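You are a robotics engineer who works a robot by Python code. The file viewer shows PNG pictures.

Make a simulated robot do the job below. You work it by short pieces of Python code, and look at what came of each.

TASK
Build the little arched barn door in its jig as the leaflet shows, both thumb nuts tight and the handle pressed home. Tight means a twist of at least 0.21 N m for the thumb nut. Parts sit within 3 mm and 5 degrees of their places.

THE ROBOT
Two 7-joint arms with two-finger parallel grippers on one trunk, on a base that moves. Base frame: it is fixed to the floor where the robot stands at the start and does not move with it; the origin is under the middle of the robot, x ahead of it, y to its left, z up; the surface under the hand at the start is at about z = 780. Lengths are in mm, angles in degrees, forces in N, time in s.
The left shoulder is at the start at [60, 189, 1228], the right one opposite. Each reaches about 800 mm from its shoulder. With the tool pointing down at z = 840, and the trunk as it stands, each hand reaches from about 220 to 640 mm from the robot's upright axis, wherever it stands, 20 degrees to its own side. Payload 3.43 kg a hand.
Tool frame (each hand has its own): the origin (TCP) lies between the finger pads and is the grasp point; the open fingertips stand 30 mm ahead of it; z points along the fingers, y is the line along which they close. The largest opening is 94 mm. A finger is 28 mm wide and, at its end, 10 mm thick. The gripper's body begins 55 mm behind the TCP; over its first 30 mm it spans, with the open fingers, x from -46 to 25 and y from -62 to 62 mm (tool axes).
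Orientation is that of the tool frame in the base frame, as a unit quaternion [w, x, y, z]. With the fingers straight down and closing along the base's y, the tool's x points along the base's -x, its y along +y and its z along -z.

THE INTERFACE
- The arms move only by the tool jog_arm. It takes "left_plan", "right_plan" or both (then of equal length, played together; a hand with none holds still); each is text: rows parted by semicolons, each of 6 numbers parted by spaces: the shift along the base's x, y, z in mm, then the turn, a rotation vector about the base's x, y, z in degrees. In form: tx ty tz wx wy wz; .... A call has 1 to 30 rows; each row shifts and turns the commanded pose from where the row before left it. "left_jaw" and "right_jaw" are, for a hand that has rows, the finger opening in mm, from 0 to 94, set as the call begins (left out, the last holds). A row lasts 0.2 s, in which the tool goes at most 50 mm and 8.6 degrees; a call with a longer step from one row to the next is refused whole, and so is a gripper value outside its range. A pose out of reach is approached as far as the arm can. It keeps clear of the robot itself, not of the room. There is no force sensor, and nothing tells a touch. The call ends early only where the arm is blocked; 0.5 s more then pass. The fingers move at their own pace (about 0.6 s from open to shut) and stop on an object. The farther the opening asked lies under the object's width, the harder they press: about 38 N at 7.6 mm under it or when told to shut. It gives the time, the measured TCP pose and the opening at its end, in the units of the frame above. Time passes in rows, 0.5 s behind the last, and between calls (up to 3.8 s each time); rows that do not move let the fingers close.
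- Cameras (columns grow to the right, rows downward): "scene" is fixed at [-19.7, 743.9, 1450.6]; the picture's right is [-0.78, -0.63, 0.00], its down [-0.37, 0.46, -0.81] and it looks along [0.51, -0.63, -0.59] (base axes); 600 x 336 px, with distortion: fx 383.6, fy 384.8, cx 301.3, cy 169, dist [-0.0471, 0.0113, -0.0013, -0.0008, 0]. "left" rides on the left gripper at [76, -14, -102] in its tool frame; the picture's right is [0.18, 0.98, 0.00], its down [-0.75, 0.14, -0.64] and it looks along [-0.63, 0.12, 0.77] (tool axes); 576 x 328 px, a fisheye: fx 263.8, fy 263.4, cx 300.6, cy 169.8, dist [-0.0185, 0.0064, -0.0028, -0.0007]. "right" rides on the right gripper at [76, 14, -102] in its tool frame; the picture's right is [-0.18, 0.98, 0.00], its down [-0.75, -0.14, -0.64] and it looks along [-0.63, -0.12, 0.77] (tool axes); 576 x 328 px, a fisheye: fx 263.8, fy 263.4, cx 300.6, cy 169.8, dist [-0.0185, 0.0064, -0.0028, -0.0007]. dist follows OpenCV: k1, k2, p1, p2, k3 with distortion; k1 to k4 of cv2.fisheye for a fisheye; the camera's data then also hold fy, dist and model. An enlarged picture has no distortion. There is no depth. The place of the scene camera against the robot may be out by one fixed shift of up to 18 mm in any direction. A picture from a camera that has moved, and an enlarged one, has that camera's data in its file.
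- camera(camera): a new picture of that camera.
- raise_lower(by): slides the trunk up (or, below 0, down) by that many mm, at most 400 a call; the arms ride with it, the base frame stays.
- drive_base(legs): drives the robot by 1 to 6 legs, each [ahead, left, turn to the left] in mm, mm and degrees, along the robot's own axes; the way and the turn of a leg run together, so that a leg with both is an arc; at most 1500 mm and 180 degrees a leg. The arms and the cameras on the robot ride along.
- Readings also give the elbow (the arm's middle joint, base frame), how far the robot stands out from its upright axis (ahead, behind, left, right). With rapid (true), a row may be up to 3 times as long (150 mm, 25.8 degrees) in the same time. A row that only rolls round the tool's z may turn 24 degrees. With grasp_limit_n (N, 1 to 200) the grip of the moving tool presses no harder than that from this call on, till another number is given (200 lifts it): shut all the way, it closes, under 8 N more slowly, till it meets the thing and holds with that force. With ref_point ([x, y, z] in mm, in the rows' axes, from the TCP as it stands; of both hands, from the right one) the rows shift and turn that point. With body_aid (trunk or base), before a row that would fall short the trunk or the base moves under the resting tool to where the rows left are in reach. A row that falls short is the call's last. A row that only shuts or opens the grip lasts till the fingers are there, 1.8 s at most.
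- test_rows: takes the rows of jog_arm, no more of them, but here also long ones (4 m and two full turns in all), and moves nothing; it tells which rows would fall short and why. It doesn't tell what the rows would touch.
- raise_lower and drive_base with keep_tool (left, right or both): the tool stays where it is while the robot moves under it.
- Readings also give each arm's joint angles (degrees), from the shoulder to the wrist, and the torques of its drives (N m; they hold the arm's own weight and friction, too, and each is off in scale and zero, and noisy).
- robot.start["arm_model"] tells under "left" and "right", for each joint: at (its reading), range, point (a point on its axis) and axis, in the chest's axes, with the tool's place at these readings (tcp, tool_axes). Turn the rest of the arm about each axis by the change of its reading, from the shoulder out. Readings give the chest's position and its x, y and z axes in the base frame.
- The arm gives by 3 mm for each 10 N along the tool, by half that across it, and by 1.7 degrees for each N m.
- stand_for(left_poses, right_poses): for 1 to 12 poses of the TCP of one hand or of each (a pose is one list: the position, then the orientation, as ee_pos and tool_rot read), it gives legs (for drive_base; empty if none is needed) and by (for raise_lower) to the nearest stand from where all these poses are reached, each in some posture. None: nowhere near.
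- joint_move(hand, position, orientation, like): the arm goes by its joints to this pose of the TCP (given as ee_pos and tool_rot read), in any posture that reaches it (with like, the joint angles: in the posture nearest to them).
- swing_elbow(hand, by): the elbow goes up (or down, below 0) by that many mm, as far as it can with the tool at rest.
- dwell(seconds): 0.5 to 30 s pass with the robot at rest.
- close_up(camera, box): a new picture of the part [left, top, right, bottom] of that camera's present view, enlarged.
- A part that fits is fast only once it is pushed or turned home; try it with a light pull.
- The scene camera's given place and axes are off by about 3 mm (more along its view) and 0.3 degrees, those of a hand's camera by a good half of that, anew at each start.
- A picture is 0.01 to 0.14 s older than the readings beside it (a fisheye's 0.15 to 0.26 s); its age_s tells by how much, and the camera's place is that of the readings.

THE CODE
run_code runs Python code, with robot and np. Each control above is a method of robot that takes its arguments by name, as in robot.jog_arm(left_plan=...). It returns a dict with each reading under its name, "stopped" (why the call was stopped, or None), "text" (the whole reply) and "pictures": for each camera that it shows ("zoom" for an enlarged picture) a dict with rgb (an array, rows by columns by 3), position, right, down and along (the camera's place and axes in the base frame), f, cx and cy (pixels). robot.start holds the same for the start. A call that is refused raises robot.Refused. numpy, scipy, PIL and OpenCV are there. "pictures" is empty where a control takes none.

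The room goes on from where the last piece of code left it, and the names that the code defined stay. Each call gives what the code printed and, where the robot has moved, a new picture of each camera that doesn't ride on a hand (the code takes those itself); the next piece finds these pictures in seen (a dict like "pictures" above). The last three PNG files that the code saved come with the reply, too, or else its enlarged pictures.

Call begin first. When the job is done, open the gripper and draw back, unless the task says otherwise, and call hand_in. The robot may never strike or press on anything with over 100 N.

Request:
begin()

```text
The code runs in /workdir/runs/start0.
clock: 0.0
left_ee_pos: [540.3, 239.4, 1056.2]
left_tool_rot: [-0.002, 0.0, 1.0, 0.0]
left_opening: 93.9
left_joint angles: [6.0, 45.3, 4.2, 82.4, 0.0, 48.0, -6.0]
left_joint torques: [0.66, -15.02, -8.84, -2.07, -0.1, 0.2, -0.11]
left_elbow: [313.9, 215.0, 1415.8]
right_ee_pos: [312.9, -157.7, 1072.5]
right_tool_rot: [0.0, 0.0, 1.0, 0.0]
right_opening: 94.1
right_joint angles: [-7.2, -4.6, 36.0, 121.6, 0.0, 26.9, 7.2]
right_joint torques: [-0.04, -6.15, -6.97, -3.54, -0.02, -0.02, 0.0]
right_elbow: [158.0, -175.1, 1502.9]
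trunk travel left (down, up): [-800.0, 190.0]
robot x, y, heading: [-1.3, 1.6, 0.1]
stands out: [586.0, 230.0, 301.0, 262.0]
chest position: [2.2, 0.2, 1227.2]
chest axes: [[1.0, 0.0, -0.0016], [0.0, 1.0, -0.0002], [0.0016, 0.0002, 1.0]]
at 0 s; pictures: scene
```

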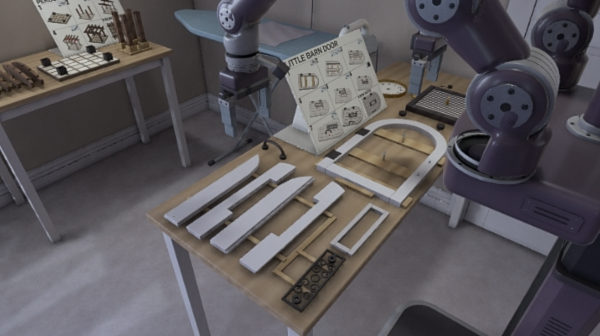

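```python
import numpy as np, cv2, json
from PIL import Image
def save(p,name):
    Image.fromarray(p['rgb']).save(name)
r=robot.close_up(camera='scene',box=[280,25,400,160]); p=r['pictures']['zoom']; print({k:(v if k!='rgb' else v.shape) for k,v in p.items()}); save(p,'a.png')
r=robot.camera(camera='left'); p=r['pictures']['left']; save(p,'b.png');print({k:(v if k!='rgb' else v.shape) for k,v in p.items()})
r=robot.camera(camera='right'); p=r['pictures']['right']; save(p,'c.png')
print(robot.start.keys()); print(robot.start['arm_model'])
```

```text
{'position': array([ -19.7,  743.9, 1450.6]), 'right': array([-0.78  , -0.6258,  0.    ]), 'down': array([-0.3689,  0.4598, -0.8077]), 'along': array([ 0.5055, -0.63  , -0.5895]), 'f': 938.0, 'cx': 204.2, 'cy': 353.8, 'age_s': 0.075, 'rgb': (332, 600, 3)}
{'position': array([ 463.2,  225.4, 1157.7]), 'right': array([-0.1845,  0.9828,  0.0015]), 'down': array([0.7548, 0.1407, 0.6408]), 'along': array([ 0.6295,  0.1193, -0.7678]), 'f': 263.8, 'cx': 300.6, 'cy': 169.8, 'fy': 263.4, 'dist': array([-0.0185,  0.0064, -0.0028, -0.0007]), 'model': 'fisheye', 'age_s': 0.175, 'rgb': (328, 576, 3)}
dict_keys(['stopped', 'text', 'clock', 'left_ee_pos', 'left_tool_rot', 'left_opening', 'left_joint angles', 'left_joint torques', 'left_elbow', 'right_ee_pos', 'right_tool_rot', 'right_opening', 'right_joint angles', 'right_joint torques', 'right_elbow', 'trunk travel left (down, up)', 'robot x, y, heading', 'stands out', 'chest position', 'chest axes', 'pictures', 'arm_model'])
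{'left': {'at': [5.97, 45.27, 4.25, 82.43, -0.01, 48.02, -5.97], 'range': [[-129.0, 129.0], [-18.0, 155.0], [-26.0, 95.0], [2.0, 147.0], [-164.0, 164.0], [-115.0, 55.0], [-172.0, 172.0]], 'point': [[58.2, 188.6, -99.5], [58.0, 188.5, 0.5], [170.0, 200.3, 112.5], [312.4, 215.2, 189.4], [399.5, 224.3, 157.5], [535.8, 238.5, 34.8], [535.9, 238.6, -35.2]], 'axis': [[-0.0016, -0.0002, 1.0], [-0.1041, 0.9946, 0.0001], [-0.1041, 0.9946, 0.0001], [-0.1041, 0.9946, 0.0001], [-0.7408, -0.0776, 0.6672], [-0.104, 0.9946, 0.0001], [-0.0022, -0.0004, 1.0]], 'slides': [False, False, False, False, False, False, False], 'tcp': [536.2, 238.6, -170.2], 'tool_axes': [[-1.0, 0.0, -0.0022], [0.0, 1.0, 0.0004], [0.0022, 0.0004, -1.0]]}, 'right': {'at': [-7.22, -4.62, 36.0, 121.64, -0.02, 26.94, 7.24], 'range': [[-129.0, 129.0], [-18.0, 155.0], [-26.0, 95.0], [2.0, 147.0], [-164.0, 164.0], [-115.0, 55.0], [-172.0, 172.0]], 'point': [[58.2, -189.1, -99.5], [58.0, -189.1, 0.5], [45.1, -190.8, 158.7], [156.3, -176.7, 276.3], [226.0, -167.8, 215.1], [309.0, -157.3, 51.3], [309.2, -157.3, -18.7]], 'axis': [[0.0016, 0.0002, -1.0], [-0.1257, 0.9921, 0.0], [-0.1257, 0.9921, 0.0], [-0.1257, 0.9921, 0.0], [0.4515, 0.0572, -0.8905], [-0.126, 0.992, -0.0001], [0.0023, 0.0002, -1.0]], 'slides': [False, False, False, False, False, False, False], 'tcp': [309.5, -157.3, -153.7], 'tool_axes': [[-1.0, -0.0001, -0.0023], [-0.0001, 1.0, 0.0002], [0.0023, 0.0002, -1.0]]}}
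at 0 s; pictures: a.png, b.png, c.png
```

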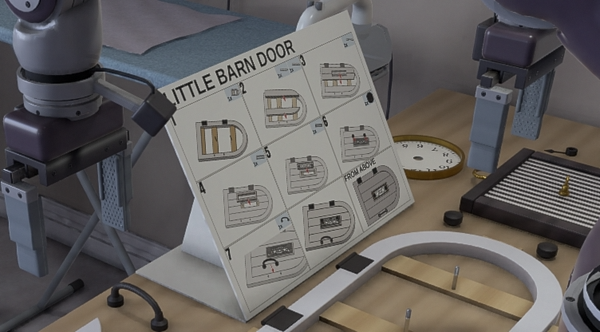

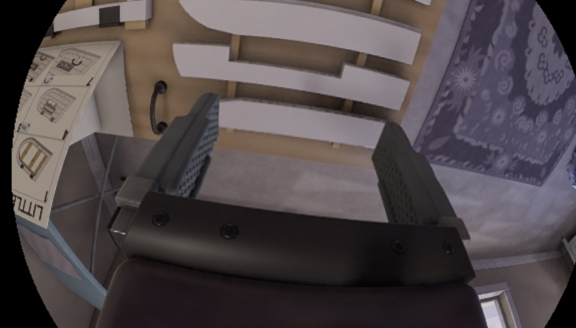

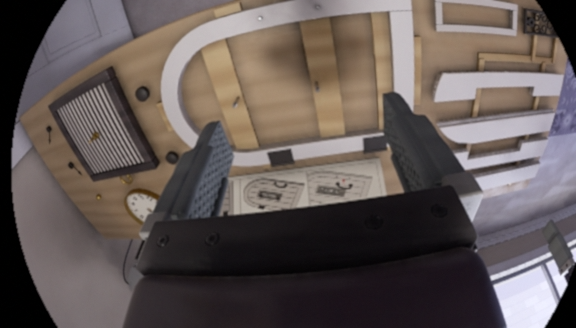

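```python
def zoom(cam,box,name,scale=1):
    r=robot.close_up(camera=cam,box=[int(b) for b in box]); p=r['pictures']['zoom']
    im=Image.fromarray(p['rgb'])
    if scale!=1: im=im.resize((int(im.width*scale),int(im.height*scale)),Image.LANCZOS)
    im.save(name); return p
zoom('scene',[285,40,385,96],'a.png',2)
zoom('scene',[292,70,392,126],'b.png',2)
zoom('scene',[295,100,395,156],'c.png',2)
```

```text
at 0 s; pictures: a.png, b.png, c.png
```

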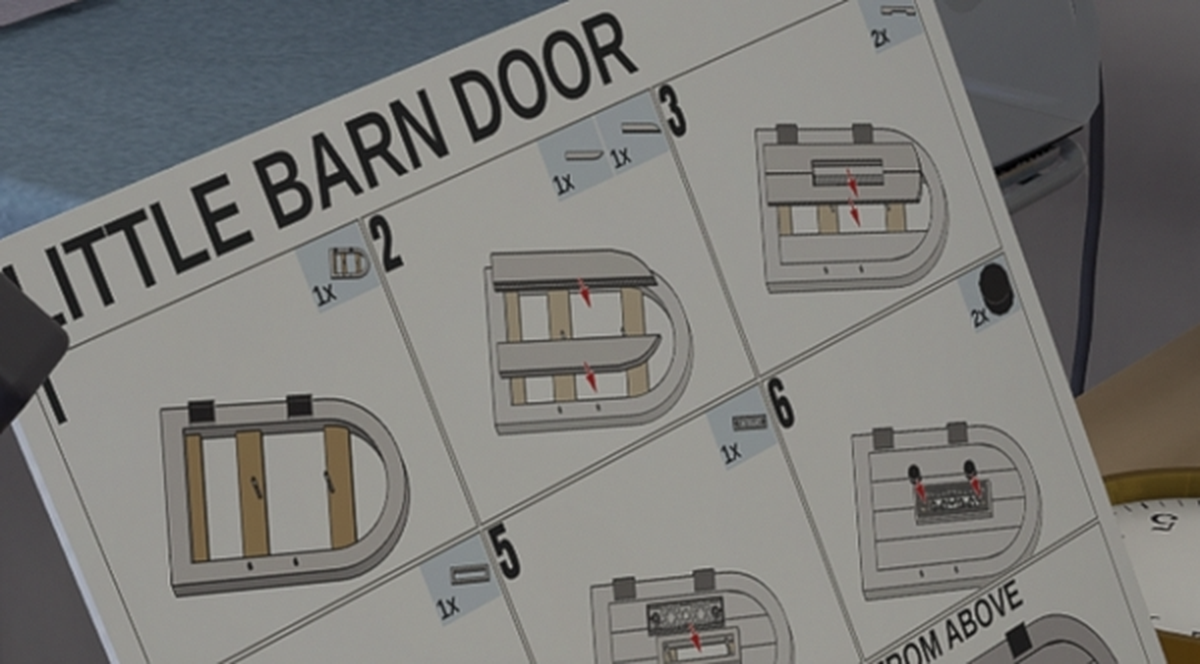

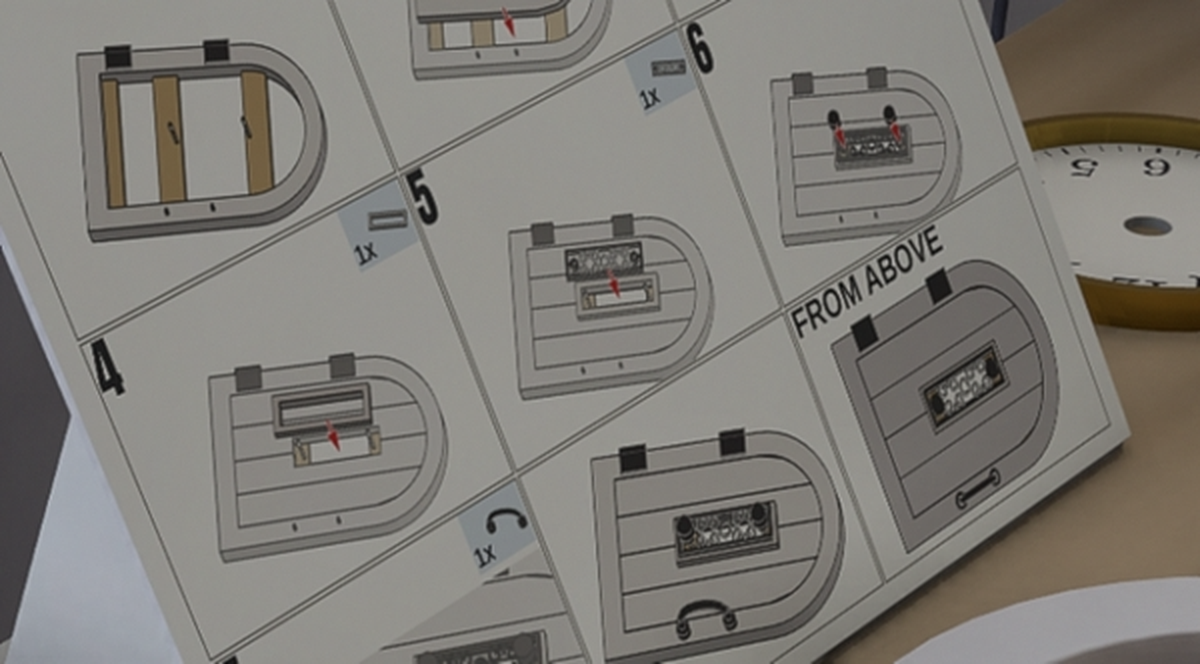

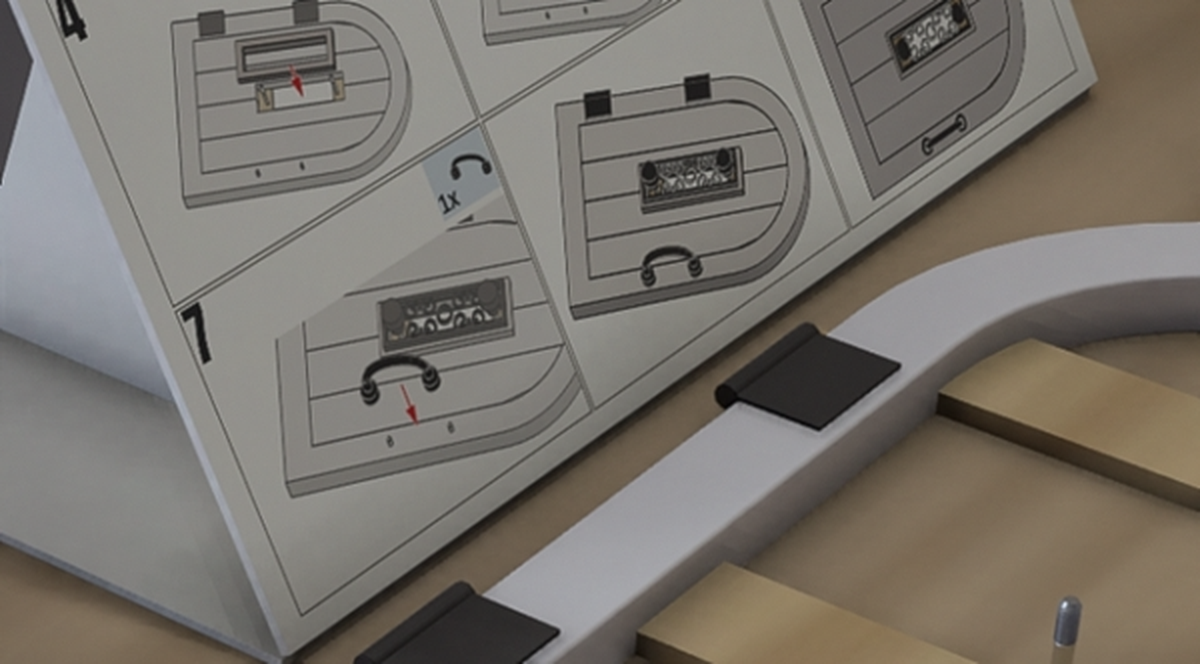

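```python
zoom('scene',[150,130,350,242],'a.png',2)
zoom('scene',[220,190,420,320],'b.png',2)
zoom('scene',[300,100,480,220],'c.png',2)
```

```text
at 0 s; pictures: a.png, b.png, c.png
```

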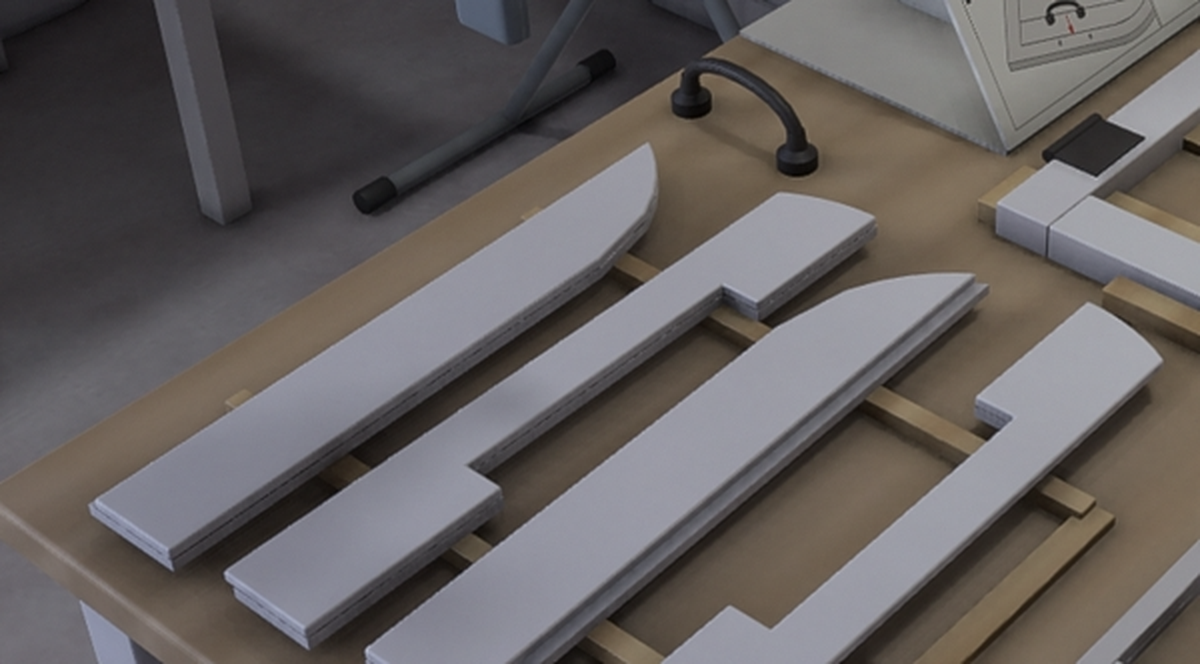

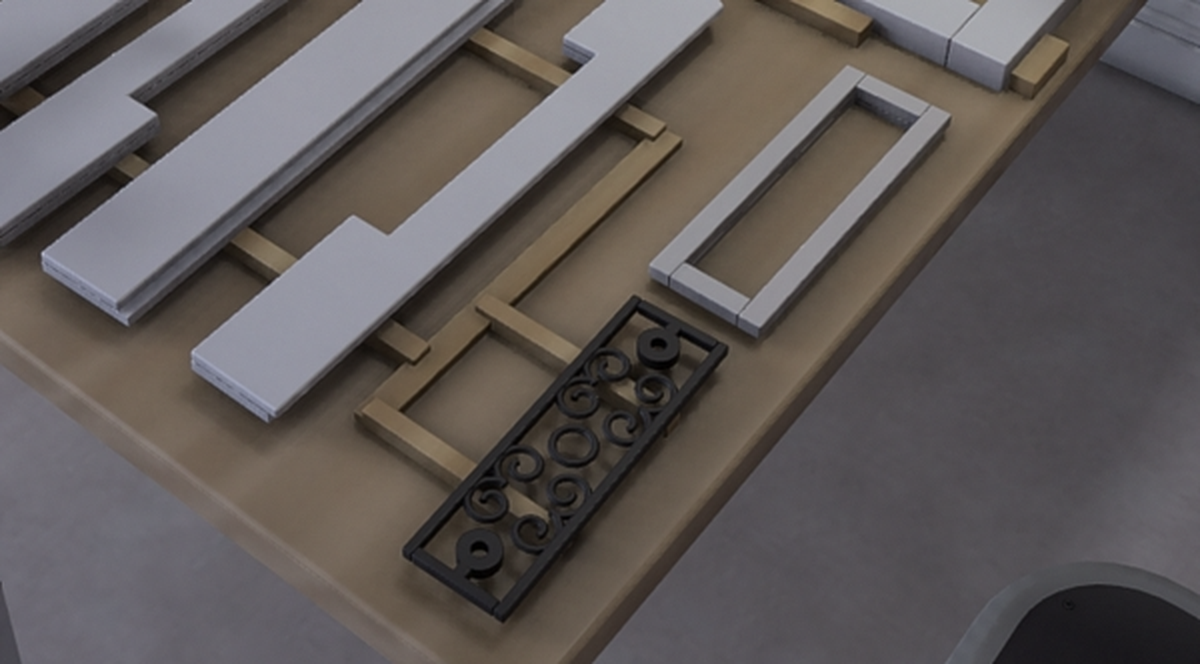

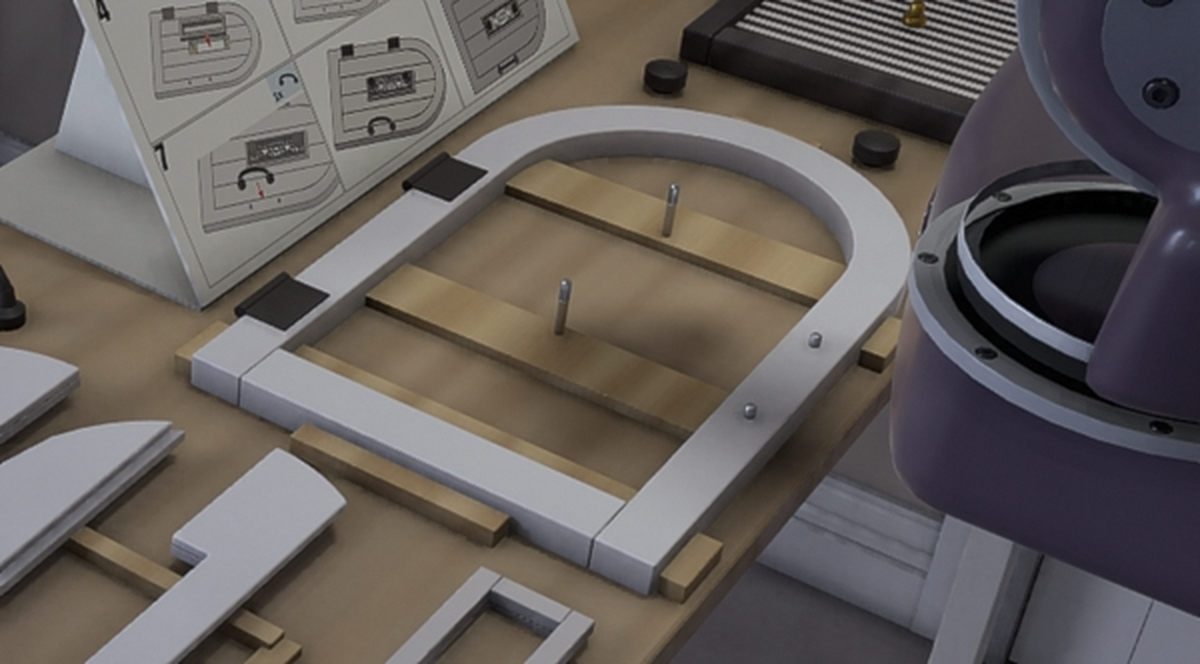

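```python
import time
from scipy.spatial.transform import Rotation as Rot
def camR(p):
    R=np.array([p['right'],p['down'],p['along']],float)
    u,s,vt=np.linalg.svd(R); return u@vt
def proj(p,P):
    P=np.asarray(P,float); sh=P.shape[:-1]; P=P.reshape(-1,3)
    c=(P-np.array(p['position']))@camR(p).T
    fx=p['f']; fy=p.get('fy',fx)
    if p.get('model')=='fisheye':
        r=np.hypot(c[:,0],c[:,1]); th=np.arctan2(r,c[:,2]); k=p['dist']
        td=th*(1+k[0]*th**2+k[1]*th**4+k[2]*th**6+k[3]*th**8)
        s=td/np.maximum(r,1e-9); x=c[:,0]*s; y=c[:,1]*s
    else:
        z=np.where(c[:,2]>1e-6,c[:,2],1e-6)
        x=c[:,0]/z; y=c[:,1]/z
        if 'dist' in p and p['dist'] is not None:
            k1,k2,p1,p2,k3=p['dist']; r2=x*x+y*y; d=1+k1*r2+k2*r2*r2+k3*r2**3
            x,y=x*d+2*p1*x*y+p2*(r2+2*x*x), y*d+p1*(r2+2*y*y)+2*p2*x*y
    return np.stack([fx*x+p['cx'],fy*y+p['cy']],-1).reshape(sh+(2,))
def ray(p,u,v):
    fx=p['f']; fy=p.get('fy',fx)
    x=(u-p['cx'])/fx; y=(v-p['cy'])/fy
    if p.get('model')=='fisheye':
        td=np.hypot(x,y); th=td; k=p['dist']
        for i in range(10): th=td/(1+k[0]*th**2+k[1]*th**4+k[2]*th**6+k[3]*th**8)
        d=np.array([x/max(td,1e-9)*np.sin(th),y/max(td,1e-9)*np.sin(th),np.cos(th)])
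    else:
        if 'dist' in p and p['dist'] is not None:
            q=cv2.undistortPoints(np.array([[[x,y]]],float),np.eye(3),np.array(p['dist'],float))[0,0]; x,y=q
        d=np.array([x,y,1.])
    d=camR(p).T@d; return d/np.linalg.norm(d)
def hit(p,u,v,z):
    d=ray(p,u,v); o=np.array(p['position'],float); return o+d*(z-o[2])/d[2]
def tri(obs):
    A=np.zeros((3,3)); b=np.zeros(3)
    for p,u,v in obs:
        d=ray(p,u,v); M=np.eye(3)-np.outer(d,d); A+=M; b+=M@np.array(p['position'])
    X=np.linalg.solve(A,b)
    res=[np.linalg.norm(np.cross(X-np.array(p['position']),ray(p,u,v))) for p,u,v in obs]
    return X,np.round(res,2)
def ortho(p,x0,x1,y0,y1,z,s=2,grid=50,name=None):
    # image up=+x, left=+y
    xs=x1-(np.arange(int((x1-x0)*s))+0.5)/s; ys=y1-(np.arange(int((y1-y0)*s))+0.5)/s
    X,Y=np.meshgrid(xs,ys,indexing='ij'); P=np.stack([X,Y,np.full_like(X,z)],-1)
    uv=proj(p,P).astype(np.float32)
    im=cv2.remap(p['rgb'],uv[...,0],uv[...,1],cv2.INTER_CUBIC)
    im=np.ascontiguousarray(im)
    if grid:
        ov=im.copy()
        for x in np.arange(np.ceil(x0/grid)*grid,x1,grid):
            r=int(round((x1-x)*s-0.5)); cv2.line(ov,(0,r),(im.shape[1],r),(0,255,0),1); cv2.putText(im,str(int(x)),(2,r-2),0,0.45,(255,255,0),1)
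        for y in np.arange(np.ceil(y0/grid)*grid,y1,grid):
            c=int(round((y1-y)*s-0.5)); cv2.line(ov,(c,0),(c,im.shape[0]),(0,255,0),1); cv2.putText(im,str(int(y)),(c+2,12),0,0.45,(255,255,0),1)
        m=(ov!=im).any(-1)&(ov[...,1]==255)&(ov[...,0]==0)
        im[m]=(0.7*im[m]+0.3*ov[m]).astype(np.uint8)
    if name: Image.fromarray(im).save(name)
    return im
p=robot.close_up(camera='scene',box=[140,60,480,330])['pictures']['zoom']
ortho(p,150,750,-500,550,800,s=1.4,name='a.png');
```

```text
at 0 s; pictures: a.png
```

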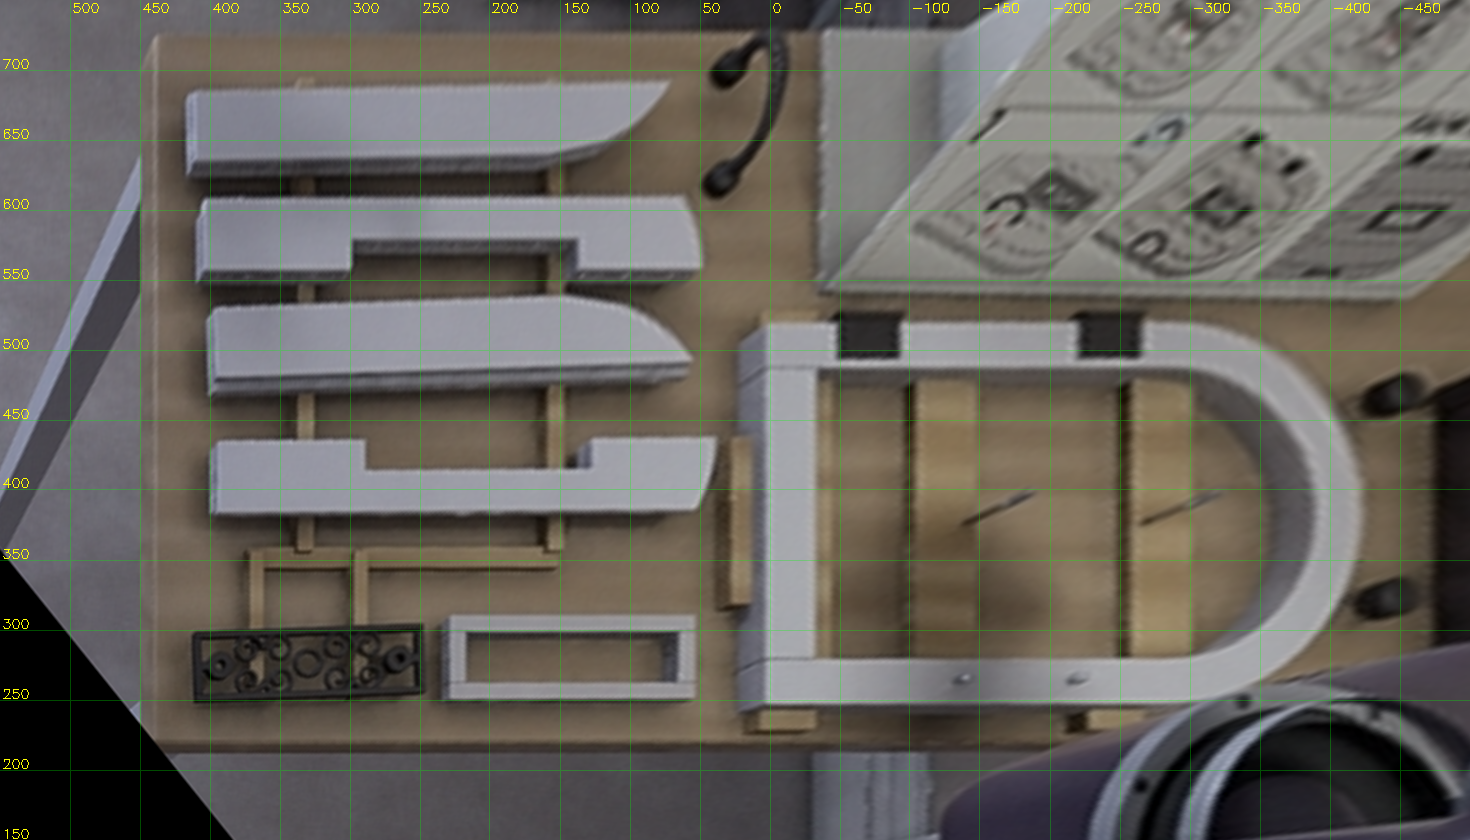

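```python
qd=[0,0,1,0]
def q2R(q): return Rot.from_quat([q[1],q[2],q[3],q[0]])
def R2q(R):
    q=R.as_quat(); return [float(q[3]),float(q[0]),float(q[1]),float(q[2])]
RD=q2R(qd)
def ori(yaw=0,tilt=0,roll=0):
    # yaw about base z; tilt>0 leans the tool so that the camera looks more straight down
    return Rot.from_euler('z',yaw,degrees=True)*Rot.from_euler('y',tilt,degrees=True)*Rot.from_euler('x',roll,degrees=True)*RD
for yaw in (90,-90):
    q=R2q(ori(yaw))
    for name,pp in dict(A=[[660,250,820],[330,-200,820]],C=[[505,250,820],[450,-200,820]],all=[[660,250,820],[330,-200,820],[460,-200,820],[280,330,820]]).items():
        r=robot.stand_for(left_poses=[p+q for p in pp]); print(yaw,name,'L',r['text'])
        r=robot.stand_for(right_poses=[p+q for p in pp]); print(yaw,name,'R',r['text'])
p=seen['scene'] if 'seen' in globals() and seen else robot.start['pictures']['scene']
zoom('scene',[300,130,600,336],'a.png',2);
```

```text
90 A L legs: [[150.0, -75.0, 0.0], [0.0, 0.0, -15.0]]
by: 0.0
90 A R legs: [[300.0, 150.0, 0.0]]
by: 0.0
90 C L legs: [[75.0, -150.0, 0.0]]
by: 0.0
90 C R legs: [[225.0, 75.0, 0.0]]
by: 0.0
90 all L legs: [[150.0, -75.0, 0.0], [0.0, 0.0, -15.0]]
by: 0.0
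90 all R legs: [[75.0, 150.0, 0.0], [0.0, 0.0, 30.0]]
by: -200.0
-90 A L legs: [[150.0, -75.0, 0.0], [0.0, 0.0, -15.0]]
by: 0.0
-90 A R legs: [[300.0, 150.0, 0.0]]
by: 0.0
-90 C L legs: [[75.0, -150.0, 0.0]]
by: 0.0
-90 C R legs: [[225.0, 75.0, 0.0]]
by: 0.0
-90 all L legs: [[150.0, -75.0, 0.0], [0.0, 0.0, -15.0]]
by: 0.0
-90 all R legs: [[75.0, 150.0, 0.0], [0.0, 0.0, 30.0]]
by: -200.0
at 0 s; pictures: scene, a.png
```

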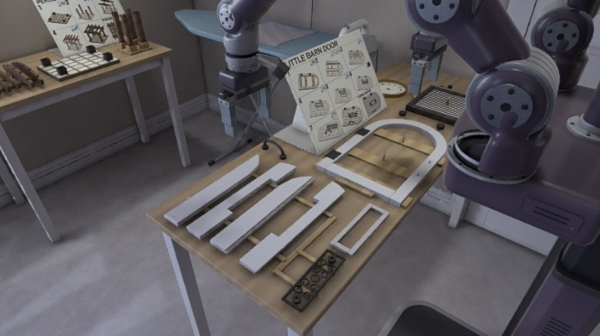

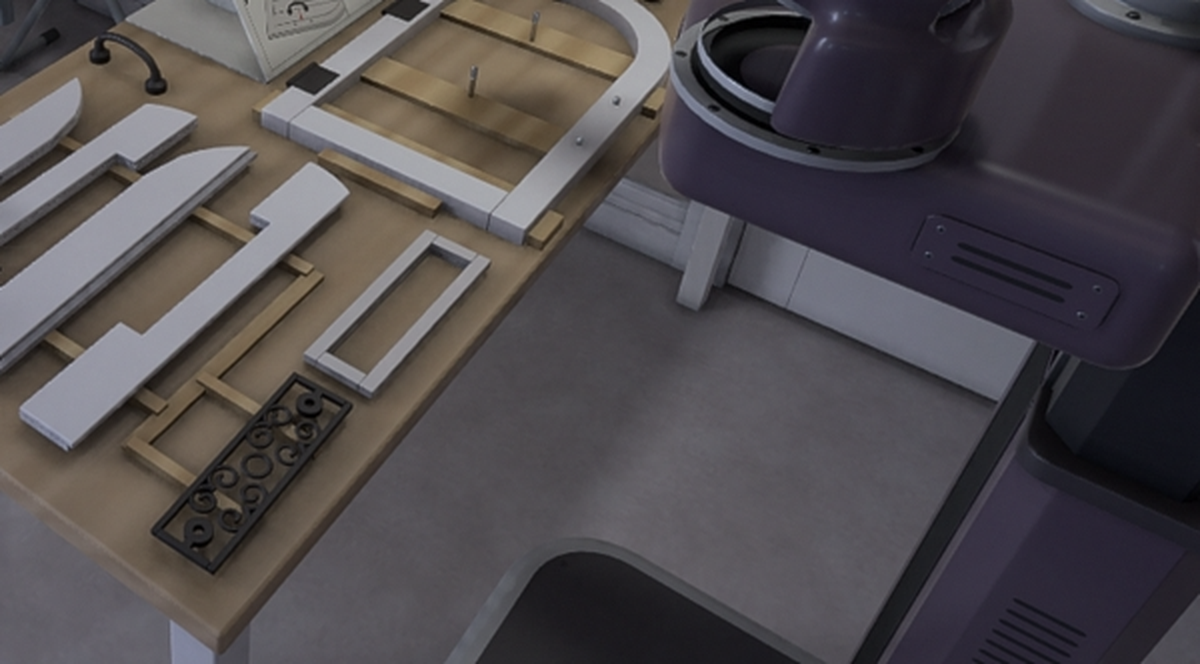

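```python
S={'last':robot.start}
CMD={h:[np.array(robot.start[h+'_ee_pos'],float),q2R(robot.start[h+'_tool_rot'])] for h in ('left','right')}
def pose(h,r=None):
    r=r or S['last']; return np.array(r[h+'_ee_pos'],float),q2R(r[h+'_tool_rot'])
def sync(h=None):
    for k in ([h] if h else ['left','right']): CMD[k]=list(pose(k))
def fmt(rows): return '; '.join(' '.join('%.3f'%v for v in r) for r in rows)
def rep(h,r=None):
    r=r or S['last']; P,R=pose(h,r); e=(R*RD.inv()).as_euler('ZYX',degrees=True)
    print(h,'t=%.1f'%r['clock'],'pos',P,'ypr',np.round(e,2),'err',np.round(P-CMD[h][0],1),'rot err',np.round((R*CMD[h][1].inv()).as_rotvec(degrees=True),2),'open',r[h+'_opening'],'stopped',r['stopped'])
def jog(h,rows,jaw=None,quiet=False,**kw):
    out=None
    for i in range(0,len(rows),30):
        part=rows[i:i+30]; a={h+'_plan':fmt(part)}; a.update(kw)
        if jaw is not None: a[h+'_jaw']=float(jaw)
        r=robot.jog_arm(**a); S['last']=r
        for w in part:
            CMD[h][0]=CMD[h][0]+np.array(w[:3]); CMD[h][1]=Rot.from_rotvec(w[3:],degrees=True)*CMD[h][1]
        if r['stopped']:
            print('STOPPED:',r['text'][:600]); rep(h); sync(h); return r
    if not quiet: rep(h)
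    return r
def rows_to(h,P=None,R=None,step=40,astep=8,frm=None):
    P0,R0=frm or CMD[h]
    d=np.zeros(3) if P is None else np.array(P,float)-P0
    w=np.zeros(3) if R is None else (R*R0.inv()).as_rotvec(degrees=True)
    n=max(1,int(np.ceil(np.linalg.norm(d)/step)),int(np.ceil(np.linalg.norm(w)/astep)))
    return [list(d/n)+list(w/n)]*n
def go(h,P=None,R=None,step=40,astep=8,jaw=None,hold=0,**kw):
    return jog(h,rows_to(h,P,R,step,astep)+[[0]*6]*hold,jaw,**kw)
def rel(h,d,step=40,**kw): return go(h,CMD[h][0]+np.array(d,float),step=step,**kw)
def test(h,P=None,R=None):
    r=robot.test_rows(**{h+'_plan':fmt(rows_to(h,P,R,60,15))}); print(r['text'])
def cam(c,name=None,scale=1):
    p=robot.camera(camera=c)['pictures'][c]
    if name:
        im=Image.fromarray(p['rgb']); im.resize((int(im.width*scale),int(im.height*scale)),Image.LANCZOS).save(name)
    return p
r=go('right',[340,-200,980],ori(0),hold=2)
print(r['text'])
p=cam('right','a.png',2)
```

```text
right t=2.1 pos [ 339.5 -199.6  979.2] ypr [0. 0. 0.] err [-0.5  0.4 -0.8] rot err [0. 0. 0.] open 94.1 stopped None
clock: 2.1
left_ee_pos: [540.2, 239.3, 1056.3]
left_tool_rot: [-0.002, 0.0, 1.0, 0.0]
left_opening: 93.9
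left_joint angles: [6.0, 45.2, 4.3, 82.5, 0.0, 48.1, -6.0]
left_joint torques: [0.88, -14.45, -8.99, -2.58, -0.15, 0.21, -0.11]
left_elbow: [317.7, 214.6, 1416.5]
right_ee_pos: [339.5, -199.6, 979.2]
right_tool_rot: [0.0, 0.0, 1.0, 0.0]
right_opening: 94.1
right_joint angles: [2.4, 11.9, 44.4, 111.0, -0.1, 12.8, -2.3]
right_joint torques: [0.1, -8.72, -7.13, -2.19, 0.02, 0.05, 0.0]
right_elbow: [242.0, -192.7, 1444.5]
right joints allow a turn about the tool's z of: [170.0, -170.0]
trunk travel left (down, up): [-800.0, 190.0]
robot x, y, heading: [-1.3, 1.6, 0.1]
stands out: [586.0, 230.0, 301.0, 262.0]
chest position: [2.5, -0.0, 1227.2]
chest axes: [[1.0, 0.0, -0.0019], [0.0, 1.0, -0.0001], [0.0019, 0.0001, 1.0]]
at 2 s; pictures: scene, a.png
```

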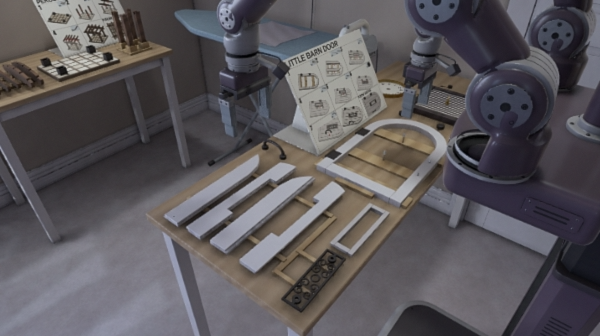

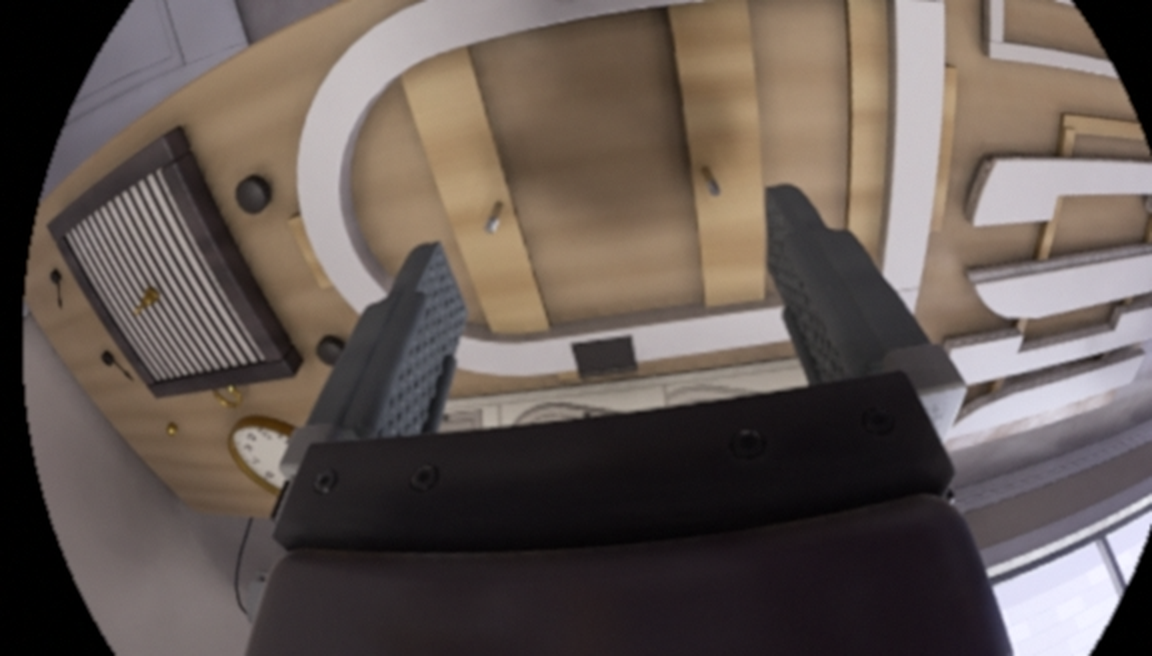

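```python
def tiles(c,w=160,region=(60,0,540,230)):
    W,H=(576,328) if c!='scene' else (600,336)
    h=w*H/W; T=[]
    l,t,r_,b=region
    nx=max(1,int(np.ceil((r_-l-w)/(w*0.8)))+1); ny=max(1,int(np.ceil((b-t-h)/(h*0.8)))+1)
    for y in np.linspace(t,max(t,b-h),ny):
        for x in np.linspace(l,max(l,r_-w),nx):
            T.append(robot.close_up(camera=c,box=[int(x),int(y),int(x+w),int(y+h)])['pictures']['zoom'])
    return T
def sample(T,P):
    if isinstance(T,dict): T=[T]
    sh=P.shape[:-1]; out=np.zeros(sh+(3,),np.uint8); best=np.zeros(sh)
    for p in T:
        uv=proj(p,P).astype(np.float32); H,W=p['rgb'].shape[:2]
        m=np.minimum(np.minimum(uv[...,0],W-1-uv[...,0]),np.minimum(uv[...,1],H-1-uv[...,1]))
        sel=m>best
        if sel.any():
            im=cv2.remap(p['rgb'],uv[...,0],uv[...,1],cv2.INTER_LINEAR); out[sel]=im[sel]; best[sel]=m[sel]
    return out
def ortho(T,x0,x1,y0,y1,z,s=2,grid=50,name=None,gain=1.0,marks=None,lines=None):
    xs=x1-(np.arange(int((x1-x0)*s))+0.5)/s; ys=y1-(np.arange(int((y1-y0)*s))+0.5)/s
    X,Y=np.meshgrid(xs,ys,indexing='ij'); P=np.stack([X,Y,np.full_like(X,z)],-1)
    im=sample(T,P)
    if gain!=1: im=(255*(im/255.)**(1/gain)).astype(np.uint8)
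    im=np.ascontiguousarray(im)
    if grid:
        ov=im.copy()
        for x in np.arange(np.ceil(x0/grid)*grid,x1,grid):
            r=int(round((x1-x)*s-0.5)); cv2.line(ov,(0,r),(im.shape[1],r),(0,255,0),1)
        for y in np.arange(np.ceil(y0/grid)*grid,y1,grid):
            c=int(round((y1-y)*s-0.5)); cv2.line(ov,(c,0),(c,im.shape[0]),(0,255,0),1)
        im=(0.75*im+0.25*ov).astype(np.uint8)
        for x in np.arange(np.ceil(x0/grid)*grid,x1,grid):
            r=int(round((x1-x)*s-0.5)); cv2.putText(im,str(int(x)),(2,r-2),0,0.45,(255,255,0),1)
        for y in np.arange(np.ceil(y0/grid)*grid,y1,grid):
            c=int(round((y1-y)*s-0.5)); cv2.putText(im,str(int(y)),(c+2,12),0,0.45,(255,255,0),1)
    f=lambda m:(int(round((y1-m[1])*s-0.5)),int(round((x1-m[0])*s-0.5)))
    for m in (marks or []): cv2.drawMarker(im,f(m),(255,0,0),cv2.MARKER_CROSS,14,1)
    for L in (lines or []):
        for a,b in zip(L[:-1],L[1:]): cv2.line(im,f(a),f(b),(255,0,0),1)
    if name: Image.fromarray(im).save(name)
    return im
t0=time.time()
T1=tiles('right'); print(len(T1),time.time()-t0)
for p in T1[:4]: print({k:(v if k!='rgb' else v.shape) for k,v in p.items()})
ortho(T1,220,560,-500,60,805,s=2.5,name='a.png'); Image.fromarray(T1[1]['rgb']).save('b.png')
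```

```text
12 23.458529233932495
{'position': array([ 261.7, -185.5, 1083.7]), 'right': array([ 0.1843,  0.9828, -0.0027]), 'down': array([ 0.7547, -0.1398,  0.641 ]), 'along': array([ 0.6297, -0.1201, -0.7675]), 'f': 315.7, 'cx': 676.9, 'cy': 676.9, 'age_s': 0.193, 'rgb': (576, 576, 3)}
{'position': array([ 261.7, -185.5, 1083.7]), 'right': array([ 0.1843,  0.9828, -0.0027]), 'down': array([ 0.7547, -0.1398,  0.641 ]), 'along': array([ 0.6297, -0.1201, -0.7675]), 'f': 725.3, 'cx': 493.3, 'cy': 712.0, 'age_s': 0.193, 'rgb': (576, 576, 3)}
{'position': array([ 261.7, -185.5, 1083.7]), 'right': array([ 0.1843,  0.9828, -0.0027]), 'down': array([ 0.7547, -0.1398,  0.641 ]), 'along': array([ 0.6297, -0.1201, -0.7675]), 'f': 728.9, 'cx': 90.1, 'cy': 712.8, 'age_s': 0.193, 'rgb': (576, 576, 3)}
{'position': array([ 261.7, -185.5, 1083.7]), 'right': array([ 0.1843,  0.9828, -0.0027]), 'down': array([ 0.7547, -0.1398,  0.641 ]), 'along': array([ 0.6297, -0.1201, -0.7675]), 'f': 315.7, 'cx': -101.1, 'cy': 676.8, 'age_s': 0.193, 'rgb': (576, 576, 3)}
at 2 s; pictures: a.png, b.png
```

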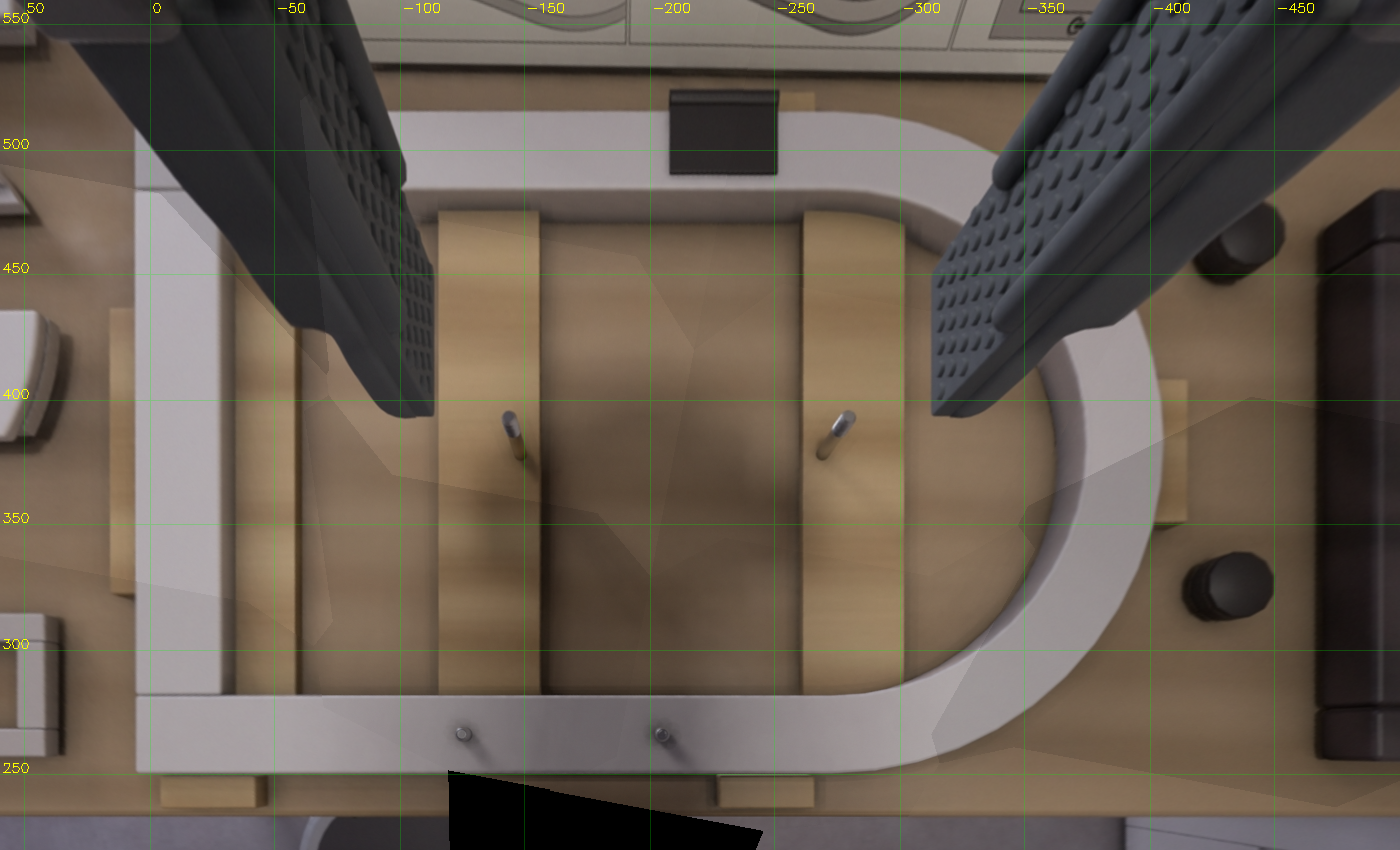

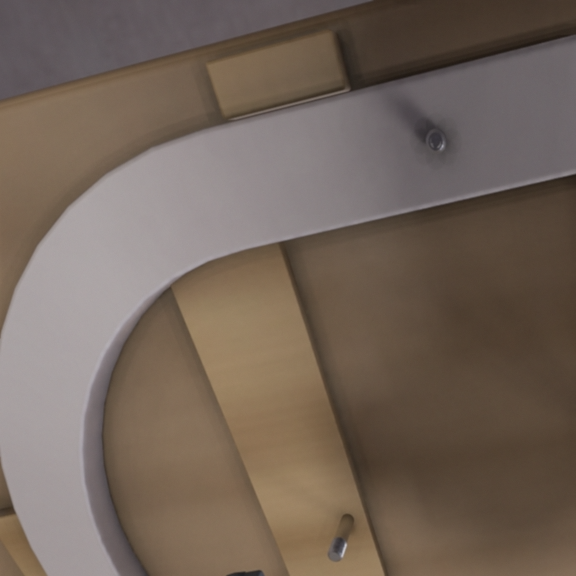

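```python
go('right',[300,-330,1060],ori(0))
go('left',[420,260,1056],ori(0))
r=robot.drive_base(legs=[[70,-130,0]]); S['last']=r; print(r['text']); sync()
for nm,P,yaw in [('A',[660,250,820],90),('A',[660,250,820],-90),('jigN',[320,-200,820],90),('jigN',[320,-200,820],-90),('jigF',[460,-200,820],-90),('win',[282,150,810],-90),('grille',[276,330,810],-90),('handle',[660,35,830],0),('hpl',[266,-165,860],-90),('hpl',[266,-165,860],90)]:
    print(nm,yaw,end=': '); test('left',P,ori(yaw))
```

```text
right t=3.5 pos [ 295.1 -330.1 1059.4] ypr [0. 0. 0.] err [-4.9 -0.1 -0.6] rot err [0. 0. 0.] open 94.1 stopped None
left t=4.7 pos [ 419.6  260.6 1054.1] ypr [-0.11 -0.34  0.  ] err [-0.4  0.6 -1.9] rot err [-0.   -0.34 -0.11] open 93.9 stopped None
clock: 6.5
left_ee_pos: [491.9, 129.1, 1053.6]
left_tool_rot: [0.0, 0.003, 1.0, 0.001]
left_opening: 93.9
left_joint angles: [11.3, 25.5, 13.7, 109.4, 0.0, 31.3, -11.4]
left_joint torques: [1.12, -11.43, -7.27, -1.21, -0.17, 0.24, -0.11]
left_elbow: [319.1, 98.8, 1473.4]
right_ee_pos: [365.8, -458.3, 1058.2]
right_tool_rot: [-0.002, 0.001, 1.0, 0.0]
right_opening: 94.1
right_joint angles: [30.8, 0.4, 36.3, 117.2, -0.1, 26.2, -30.7]
right_joint torques: [0.04, -7.69, -7.23, -3.21, 0.06, -0.05, -0.06]
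right_elbow: [231.8, -380.3, 1492.9]
trunk travel left (down, up): [-800.0, 190.0]
robot x, y, heading: [69.6, -127.5, -0.1]
stands out: [470.0, 261.0, 321.0, 393.0]
chest position: [72.2, -130.7, 1227.3]
chest axes: [[1.0, -0.0039, -0.0019], [0.0039, 1.0, 0.0013], [0.0019, -0.0013, 1.0]]
A 90: left hand would fall short: row 7 (row 7: joint 6 at its end (1 is at the shoulder); short by 8.0 mm and 2.0 degrees; the last pose is in reach with the trunk moved by -50.0 mm; with body_aid the robot looks for a place from which the rows are in reach)
A -90: left hand would fall short: row 6 (row 6: joint 6 at its end (1 is at the shoulder); short by 9.0 mm and 2.0 degrees; the last pose is in reach with the trunk moved by -50.0 mm; with body_aid the robot looks for a place from which the rows are in reach)
jigN 90: every row is in reach
jigN -90: every row is in reach
jigF -90: every row is in reach
win -90: every row is in reach
grille -90: every row is in reach
handle 0: every row is in reach
hpl -90: every row is in reach
hpl 90: every row is in reach
at 6 s; pictures: scene
```

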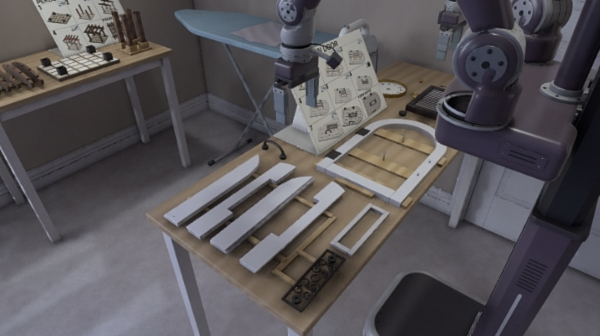

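```python
r=robot.raise_lower(by=-80); S['last']=r; sync(); print(r['text'])
for nm,P,yaw in [('A',[660,250,820],90),('A',[660,250,900],-90),('A',[660,220,900],-90),('jigN',[320,-200,820],90),('jigN',[320,-200,820],-90),('jigF',[460,-200,820],-90),('win',[282,150,810],-90),('grille',[276,330,810],-90),('handle',[660,35,830],0),('hpl',[266,-165,860],-90),('hpl',[266,-165,860],90)]:
    print(nm,yaw,end=': '); test('left',P,ori(yaw))
```

```text
clock: 8.0
left_ee_pos: [492.0, 130.1, 974.1]
left_tool_rot: [0.001, 0.002, 1.0, 0.0]
left_opening: 93.9
left_joint angles: [11.4, 25.2, 14.0, 109.1, 0.0, 31.4, -11.4]
left_joint torques: [0.77, -10.92, -7.21, -1.75, -0.21, 0.14, -0.11]
left_elbow: [323.4, 97.2, 1391.4]
right_ee_pos: [364.9, -458.3, 980.7]
right_tool_rot: [-0.001, 0.001, 1.0, 0.0]
right_opening: 94.1
right_joint angles: [30.7, 0.6, 35.8, 117.4, -0.1, 26.2, -30.6]
right_joint torques: [-0.06, -6.81, -6.97, -3.58, 0.0, -0.09, -0.03]
right_elbow: [234.0, -378.7, 1414.0]
trunk travel left (down, up): [-720.0, 270.0]
robot x, y, heading: [69.6, -127.4, -0.1]
stands out: [469.0, 261.0, 323.0, 391.0]
chest position: [71.9, -128.5, 1147.6]
chest axes: [[1.0, -0.0038, -0.001], [0.0038, 1.0, 0.0001], [0.001, -0.0001, 1.0]]
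A 90: every row is in reach
A -90: left hand would fall short: row 6 (row 6: joint 6 at its end (1 is at the shoulder); short by 11.0 mm and 4.0 degrees; the last pose is in reach with the trunk moved by 50.0 mm; with body_aid the robot looks for a place from which the rows are in reach)
A -90: every row is in reach
jigN 90: every row is in reach
jigN -90: every row is in reach
jigF -90: every row is in reach
win -90: every row is in reach
grille -90: every row is in reach
handle 0: every row is in reach
hpl -90: left hand would fall short: row 7 (row 7: the arm would meet the robot's body; short by 31.0 mm and 7.0 degrees; the last pose is in reach with the trunk moved by 150.0 mm; with body_aid the robot looks for a place from which the rows are in reach)
hpl 90: left hand would fall short: row 7 (row 7: the arm would meet the robot's body; short by 31.0 mm and 7.0 degrees; the last pose is in reach with the trunk moved by -250.0 mm; with body_aid the robot looks for a place from which the rows are in reach)
at 8 s; pictures: scene
```

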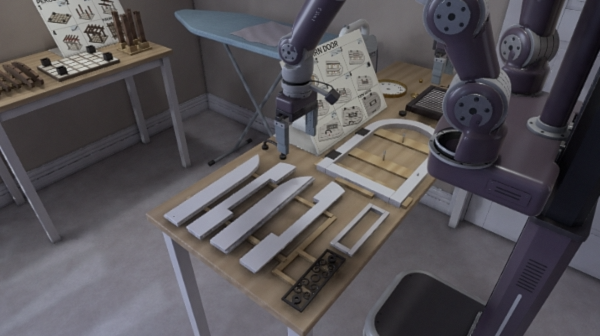

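```python
CAMOFF={'left':np.array([76,-14,-102.]),'right':np.array([76,14,-102.])}
FE=dict(f=263.8,fy=263.4,cx=300.6,cy=169.8,dist=np.array([-0.0185,0.0064,-0.0028,-0.0007]),model='fisheye')
p0=robot.start['pictures'].get('left') or cam('left')
pl=cam('left'); pr=cam('right')
RC={}
for h,p in (('left',pl),('right',pr)):
    P,R=pose(h); RC[h]=camR(p)@R.as_matrix(); print(h,R.inv().apply(p['position']-P),np.round(RC[h],4))
def look(c,P,half=40,name=None,scale=1,base=None):
    b=base or cam(c); P=np.array(P,float)
    d=P-b['position']; d/=np.linalg.norm(d); a=np.cross(d,b['down']); a/=np.linalg.norm(a); e=np.cross(d,a)
    uv=proj(b,np.array([P+half*(i*a+j*e) for i,j in ((1,0),(-1,0),(0,1),(0,-1))]))
    H,W=b['rgb'].shape[:2]
    box=[int(max(0,uv[:,0].min())),int(max(0,uv[:,1].min())),int(min(W,uv[:,0].max()+1)),int(min(H,uv[:,1].max()+1))]
    p=robot.close_up(camera=c,box=box)['pictures']['zoom']; p['cam']=c
    if name:
        im=Image.fromarray(p['rgb']); im.resize((int(im.width*scale),int(im.height*scale)),Image.LANCZOS).save(name)
    return p
def viewpose(h,T,yaw,ang,dist,side=0,tilt=0):
    R=ori(yaw,tilt); f=Rot.from_euler('z',yaw,degrees=True).apply([1,0,0]); l=Rot.from_euler('z',yaw,degrees=True).apply([0,1,0])
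    C=np.array(T,float)-f*dist*np.sin(np.radians(ang))+np.array([0,0,dist*np.cos(np.radians(ang))])+l*side
    return C-R.apply(CAMOFF[h]),R
G=np.array([276,330,797.])
P,R=viewpose('left',G,0,15,250); print(P); test('left',P,R)
go('left',P,R,hold=2)
cam('left','a.png',2)
v=look('left',G,95,'b.png',1.5)
```

```text
left [  77.13762731  -14.50907525 -102.55453763] [[ 1.840e-01  9.829e-01 -6.000e-04]
 [-7.540e-01  1.408e-01 -6.416e-01]
 [-6.306e-01  1.185e-01  7.670e-01]]
right [  77.13289193   13.34596711 -102.94596711] [[-1.871e-01  9.823e-01 -3.000e-04]
 [-7.529e-01 -1.436e-01 -6.423e-01]
 [-6.310e-01 -1.200e-01  7.665e-01]]
[287.29523872 344.         936.48145657]
every row is in reach
left t=10.2 pos [287.3 346.2 936.2] ypr [-0.23 -0.23  0.  ] err [ 0.   2.2 -0.3] rot err [ 0.   -0.23 -0.23] open 93.9 stopped None
at 10 s; pictures: scene, a.png, b.png
```

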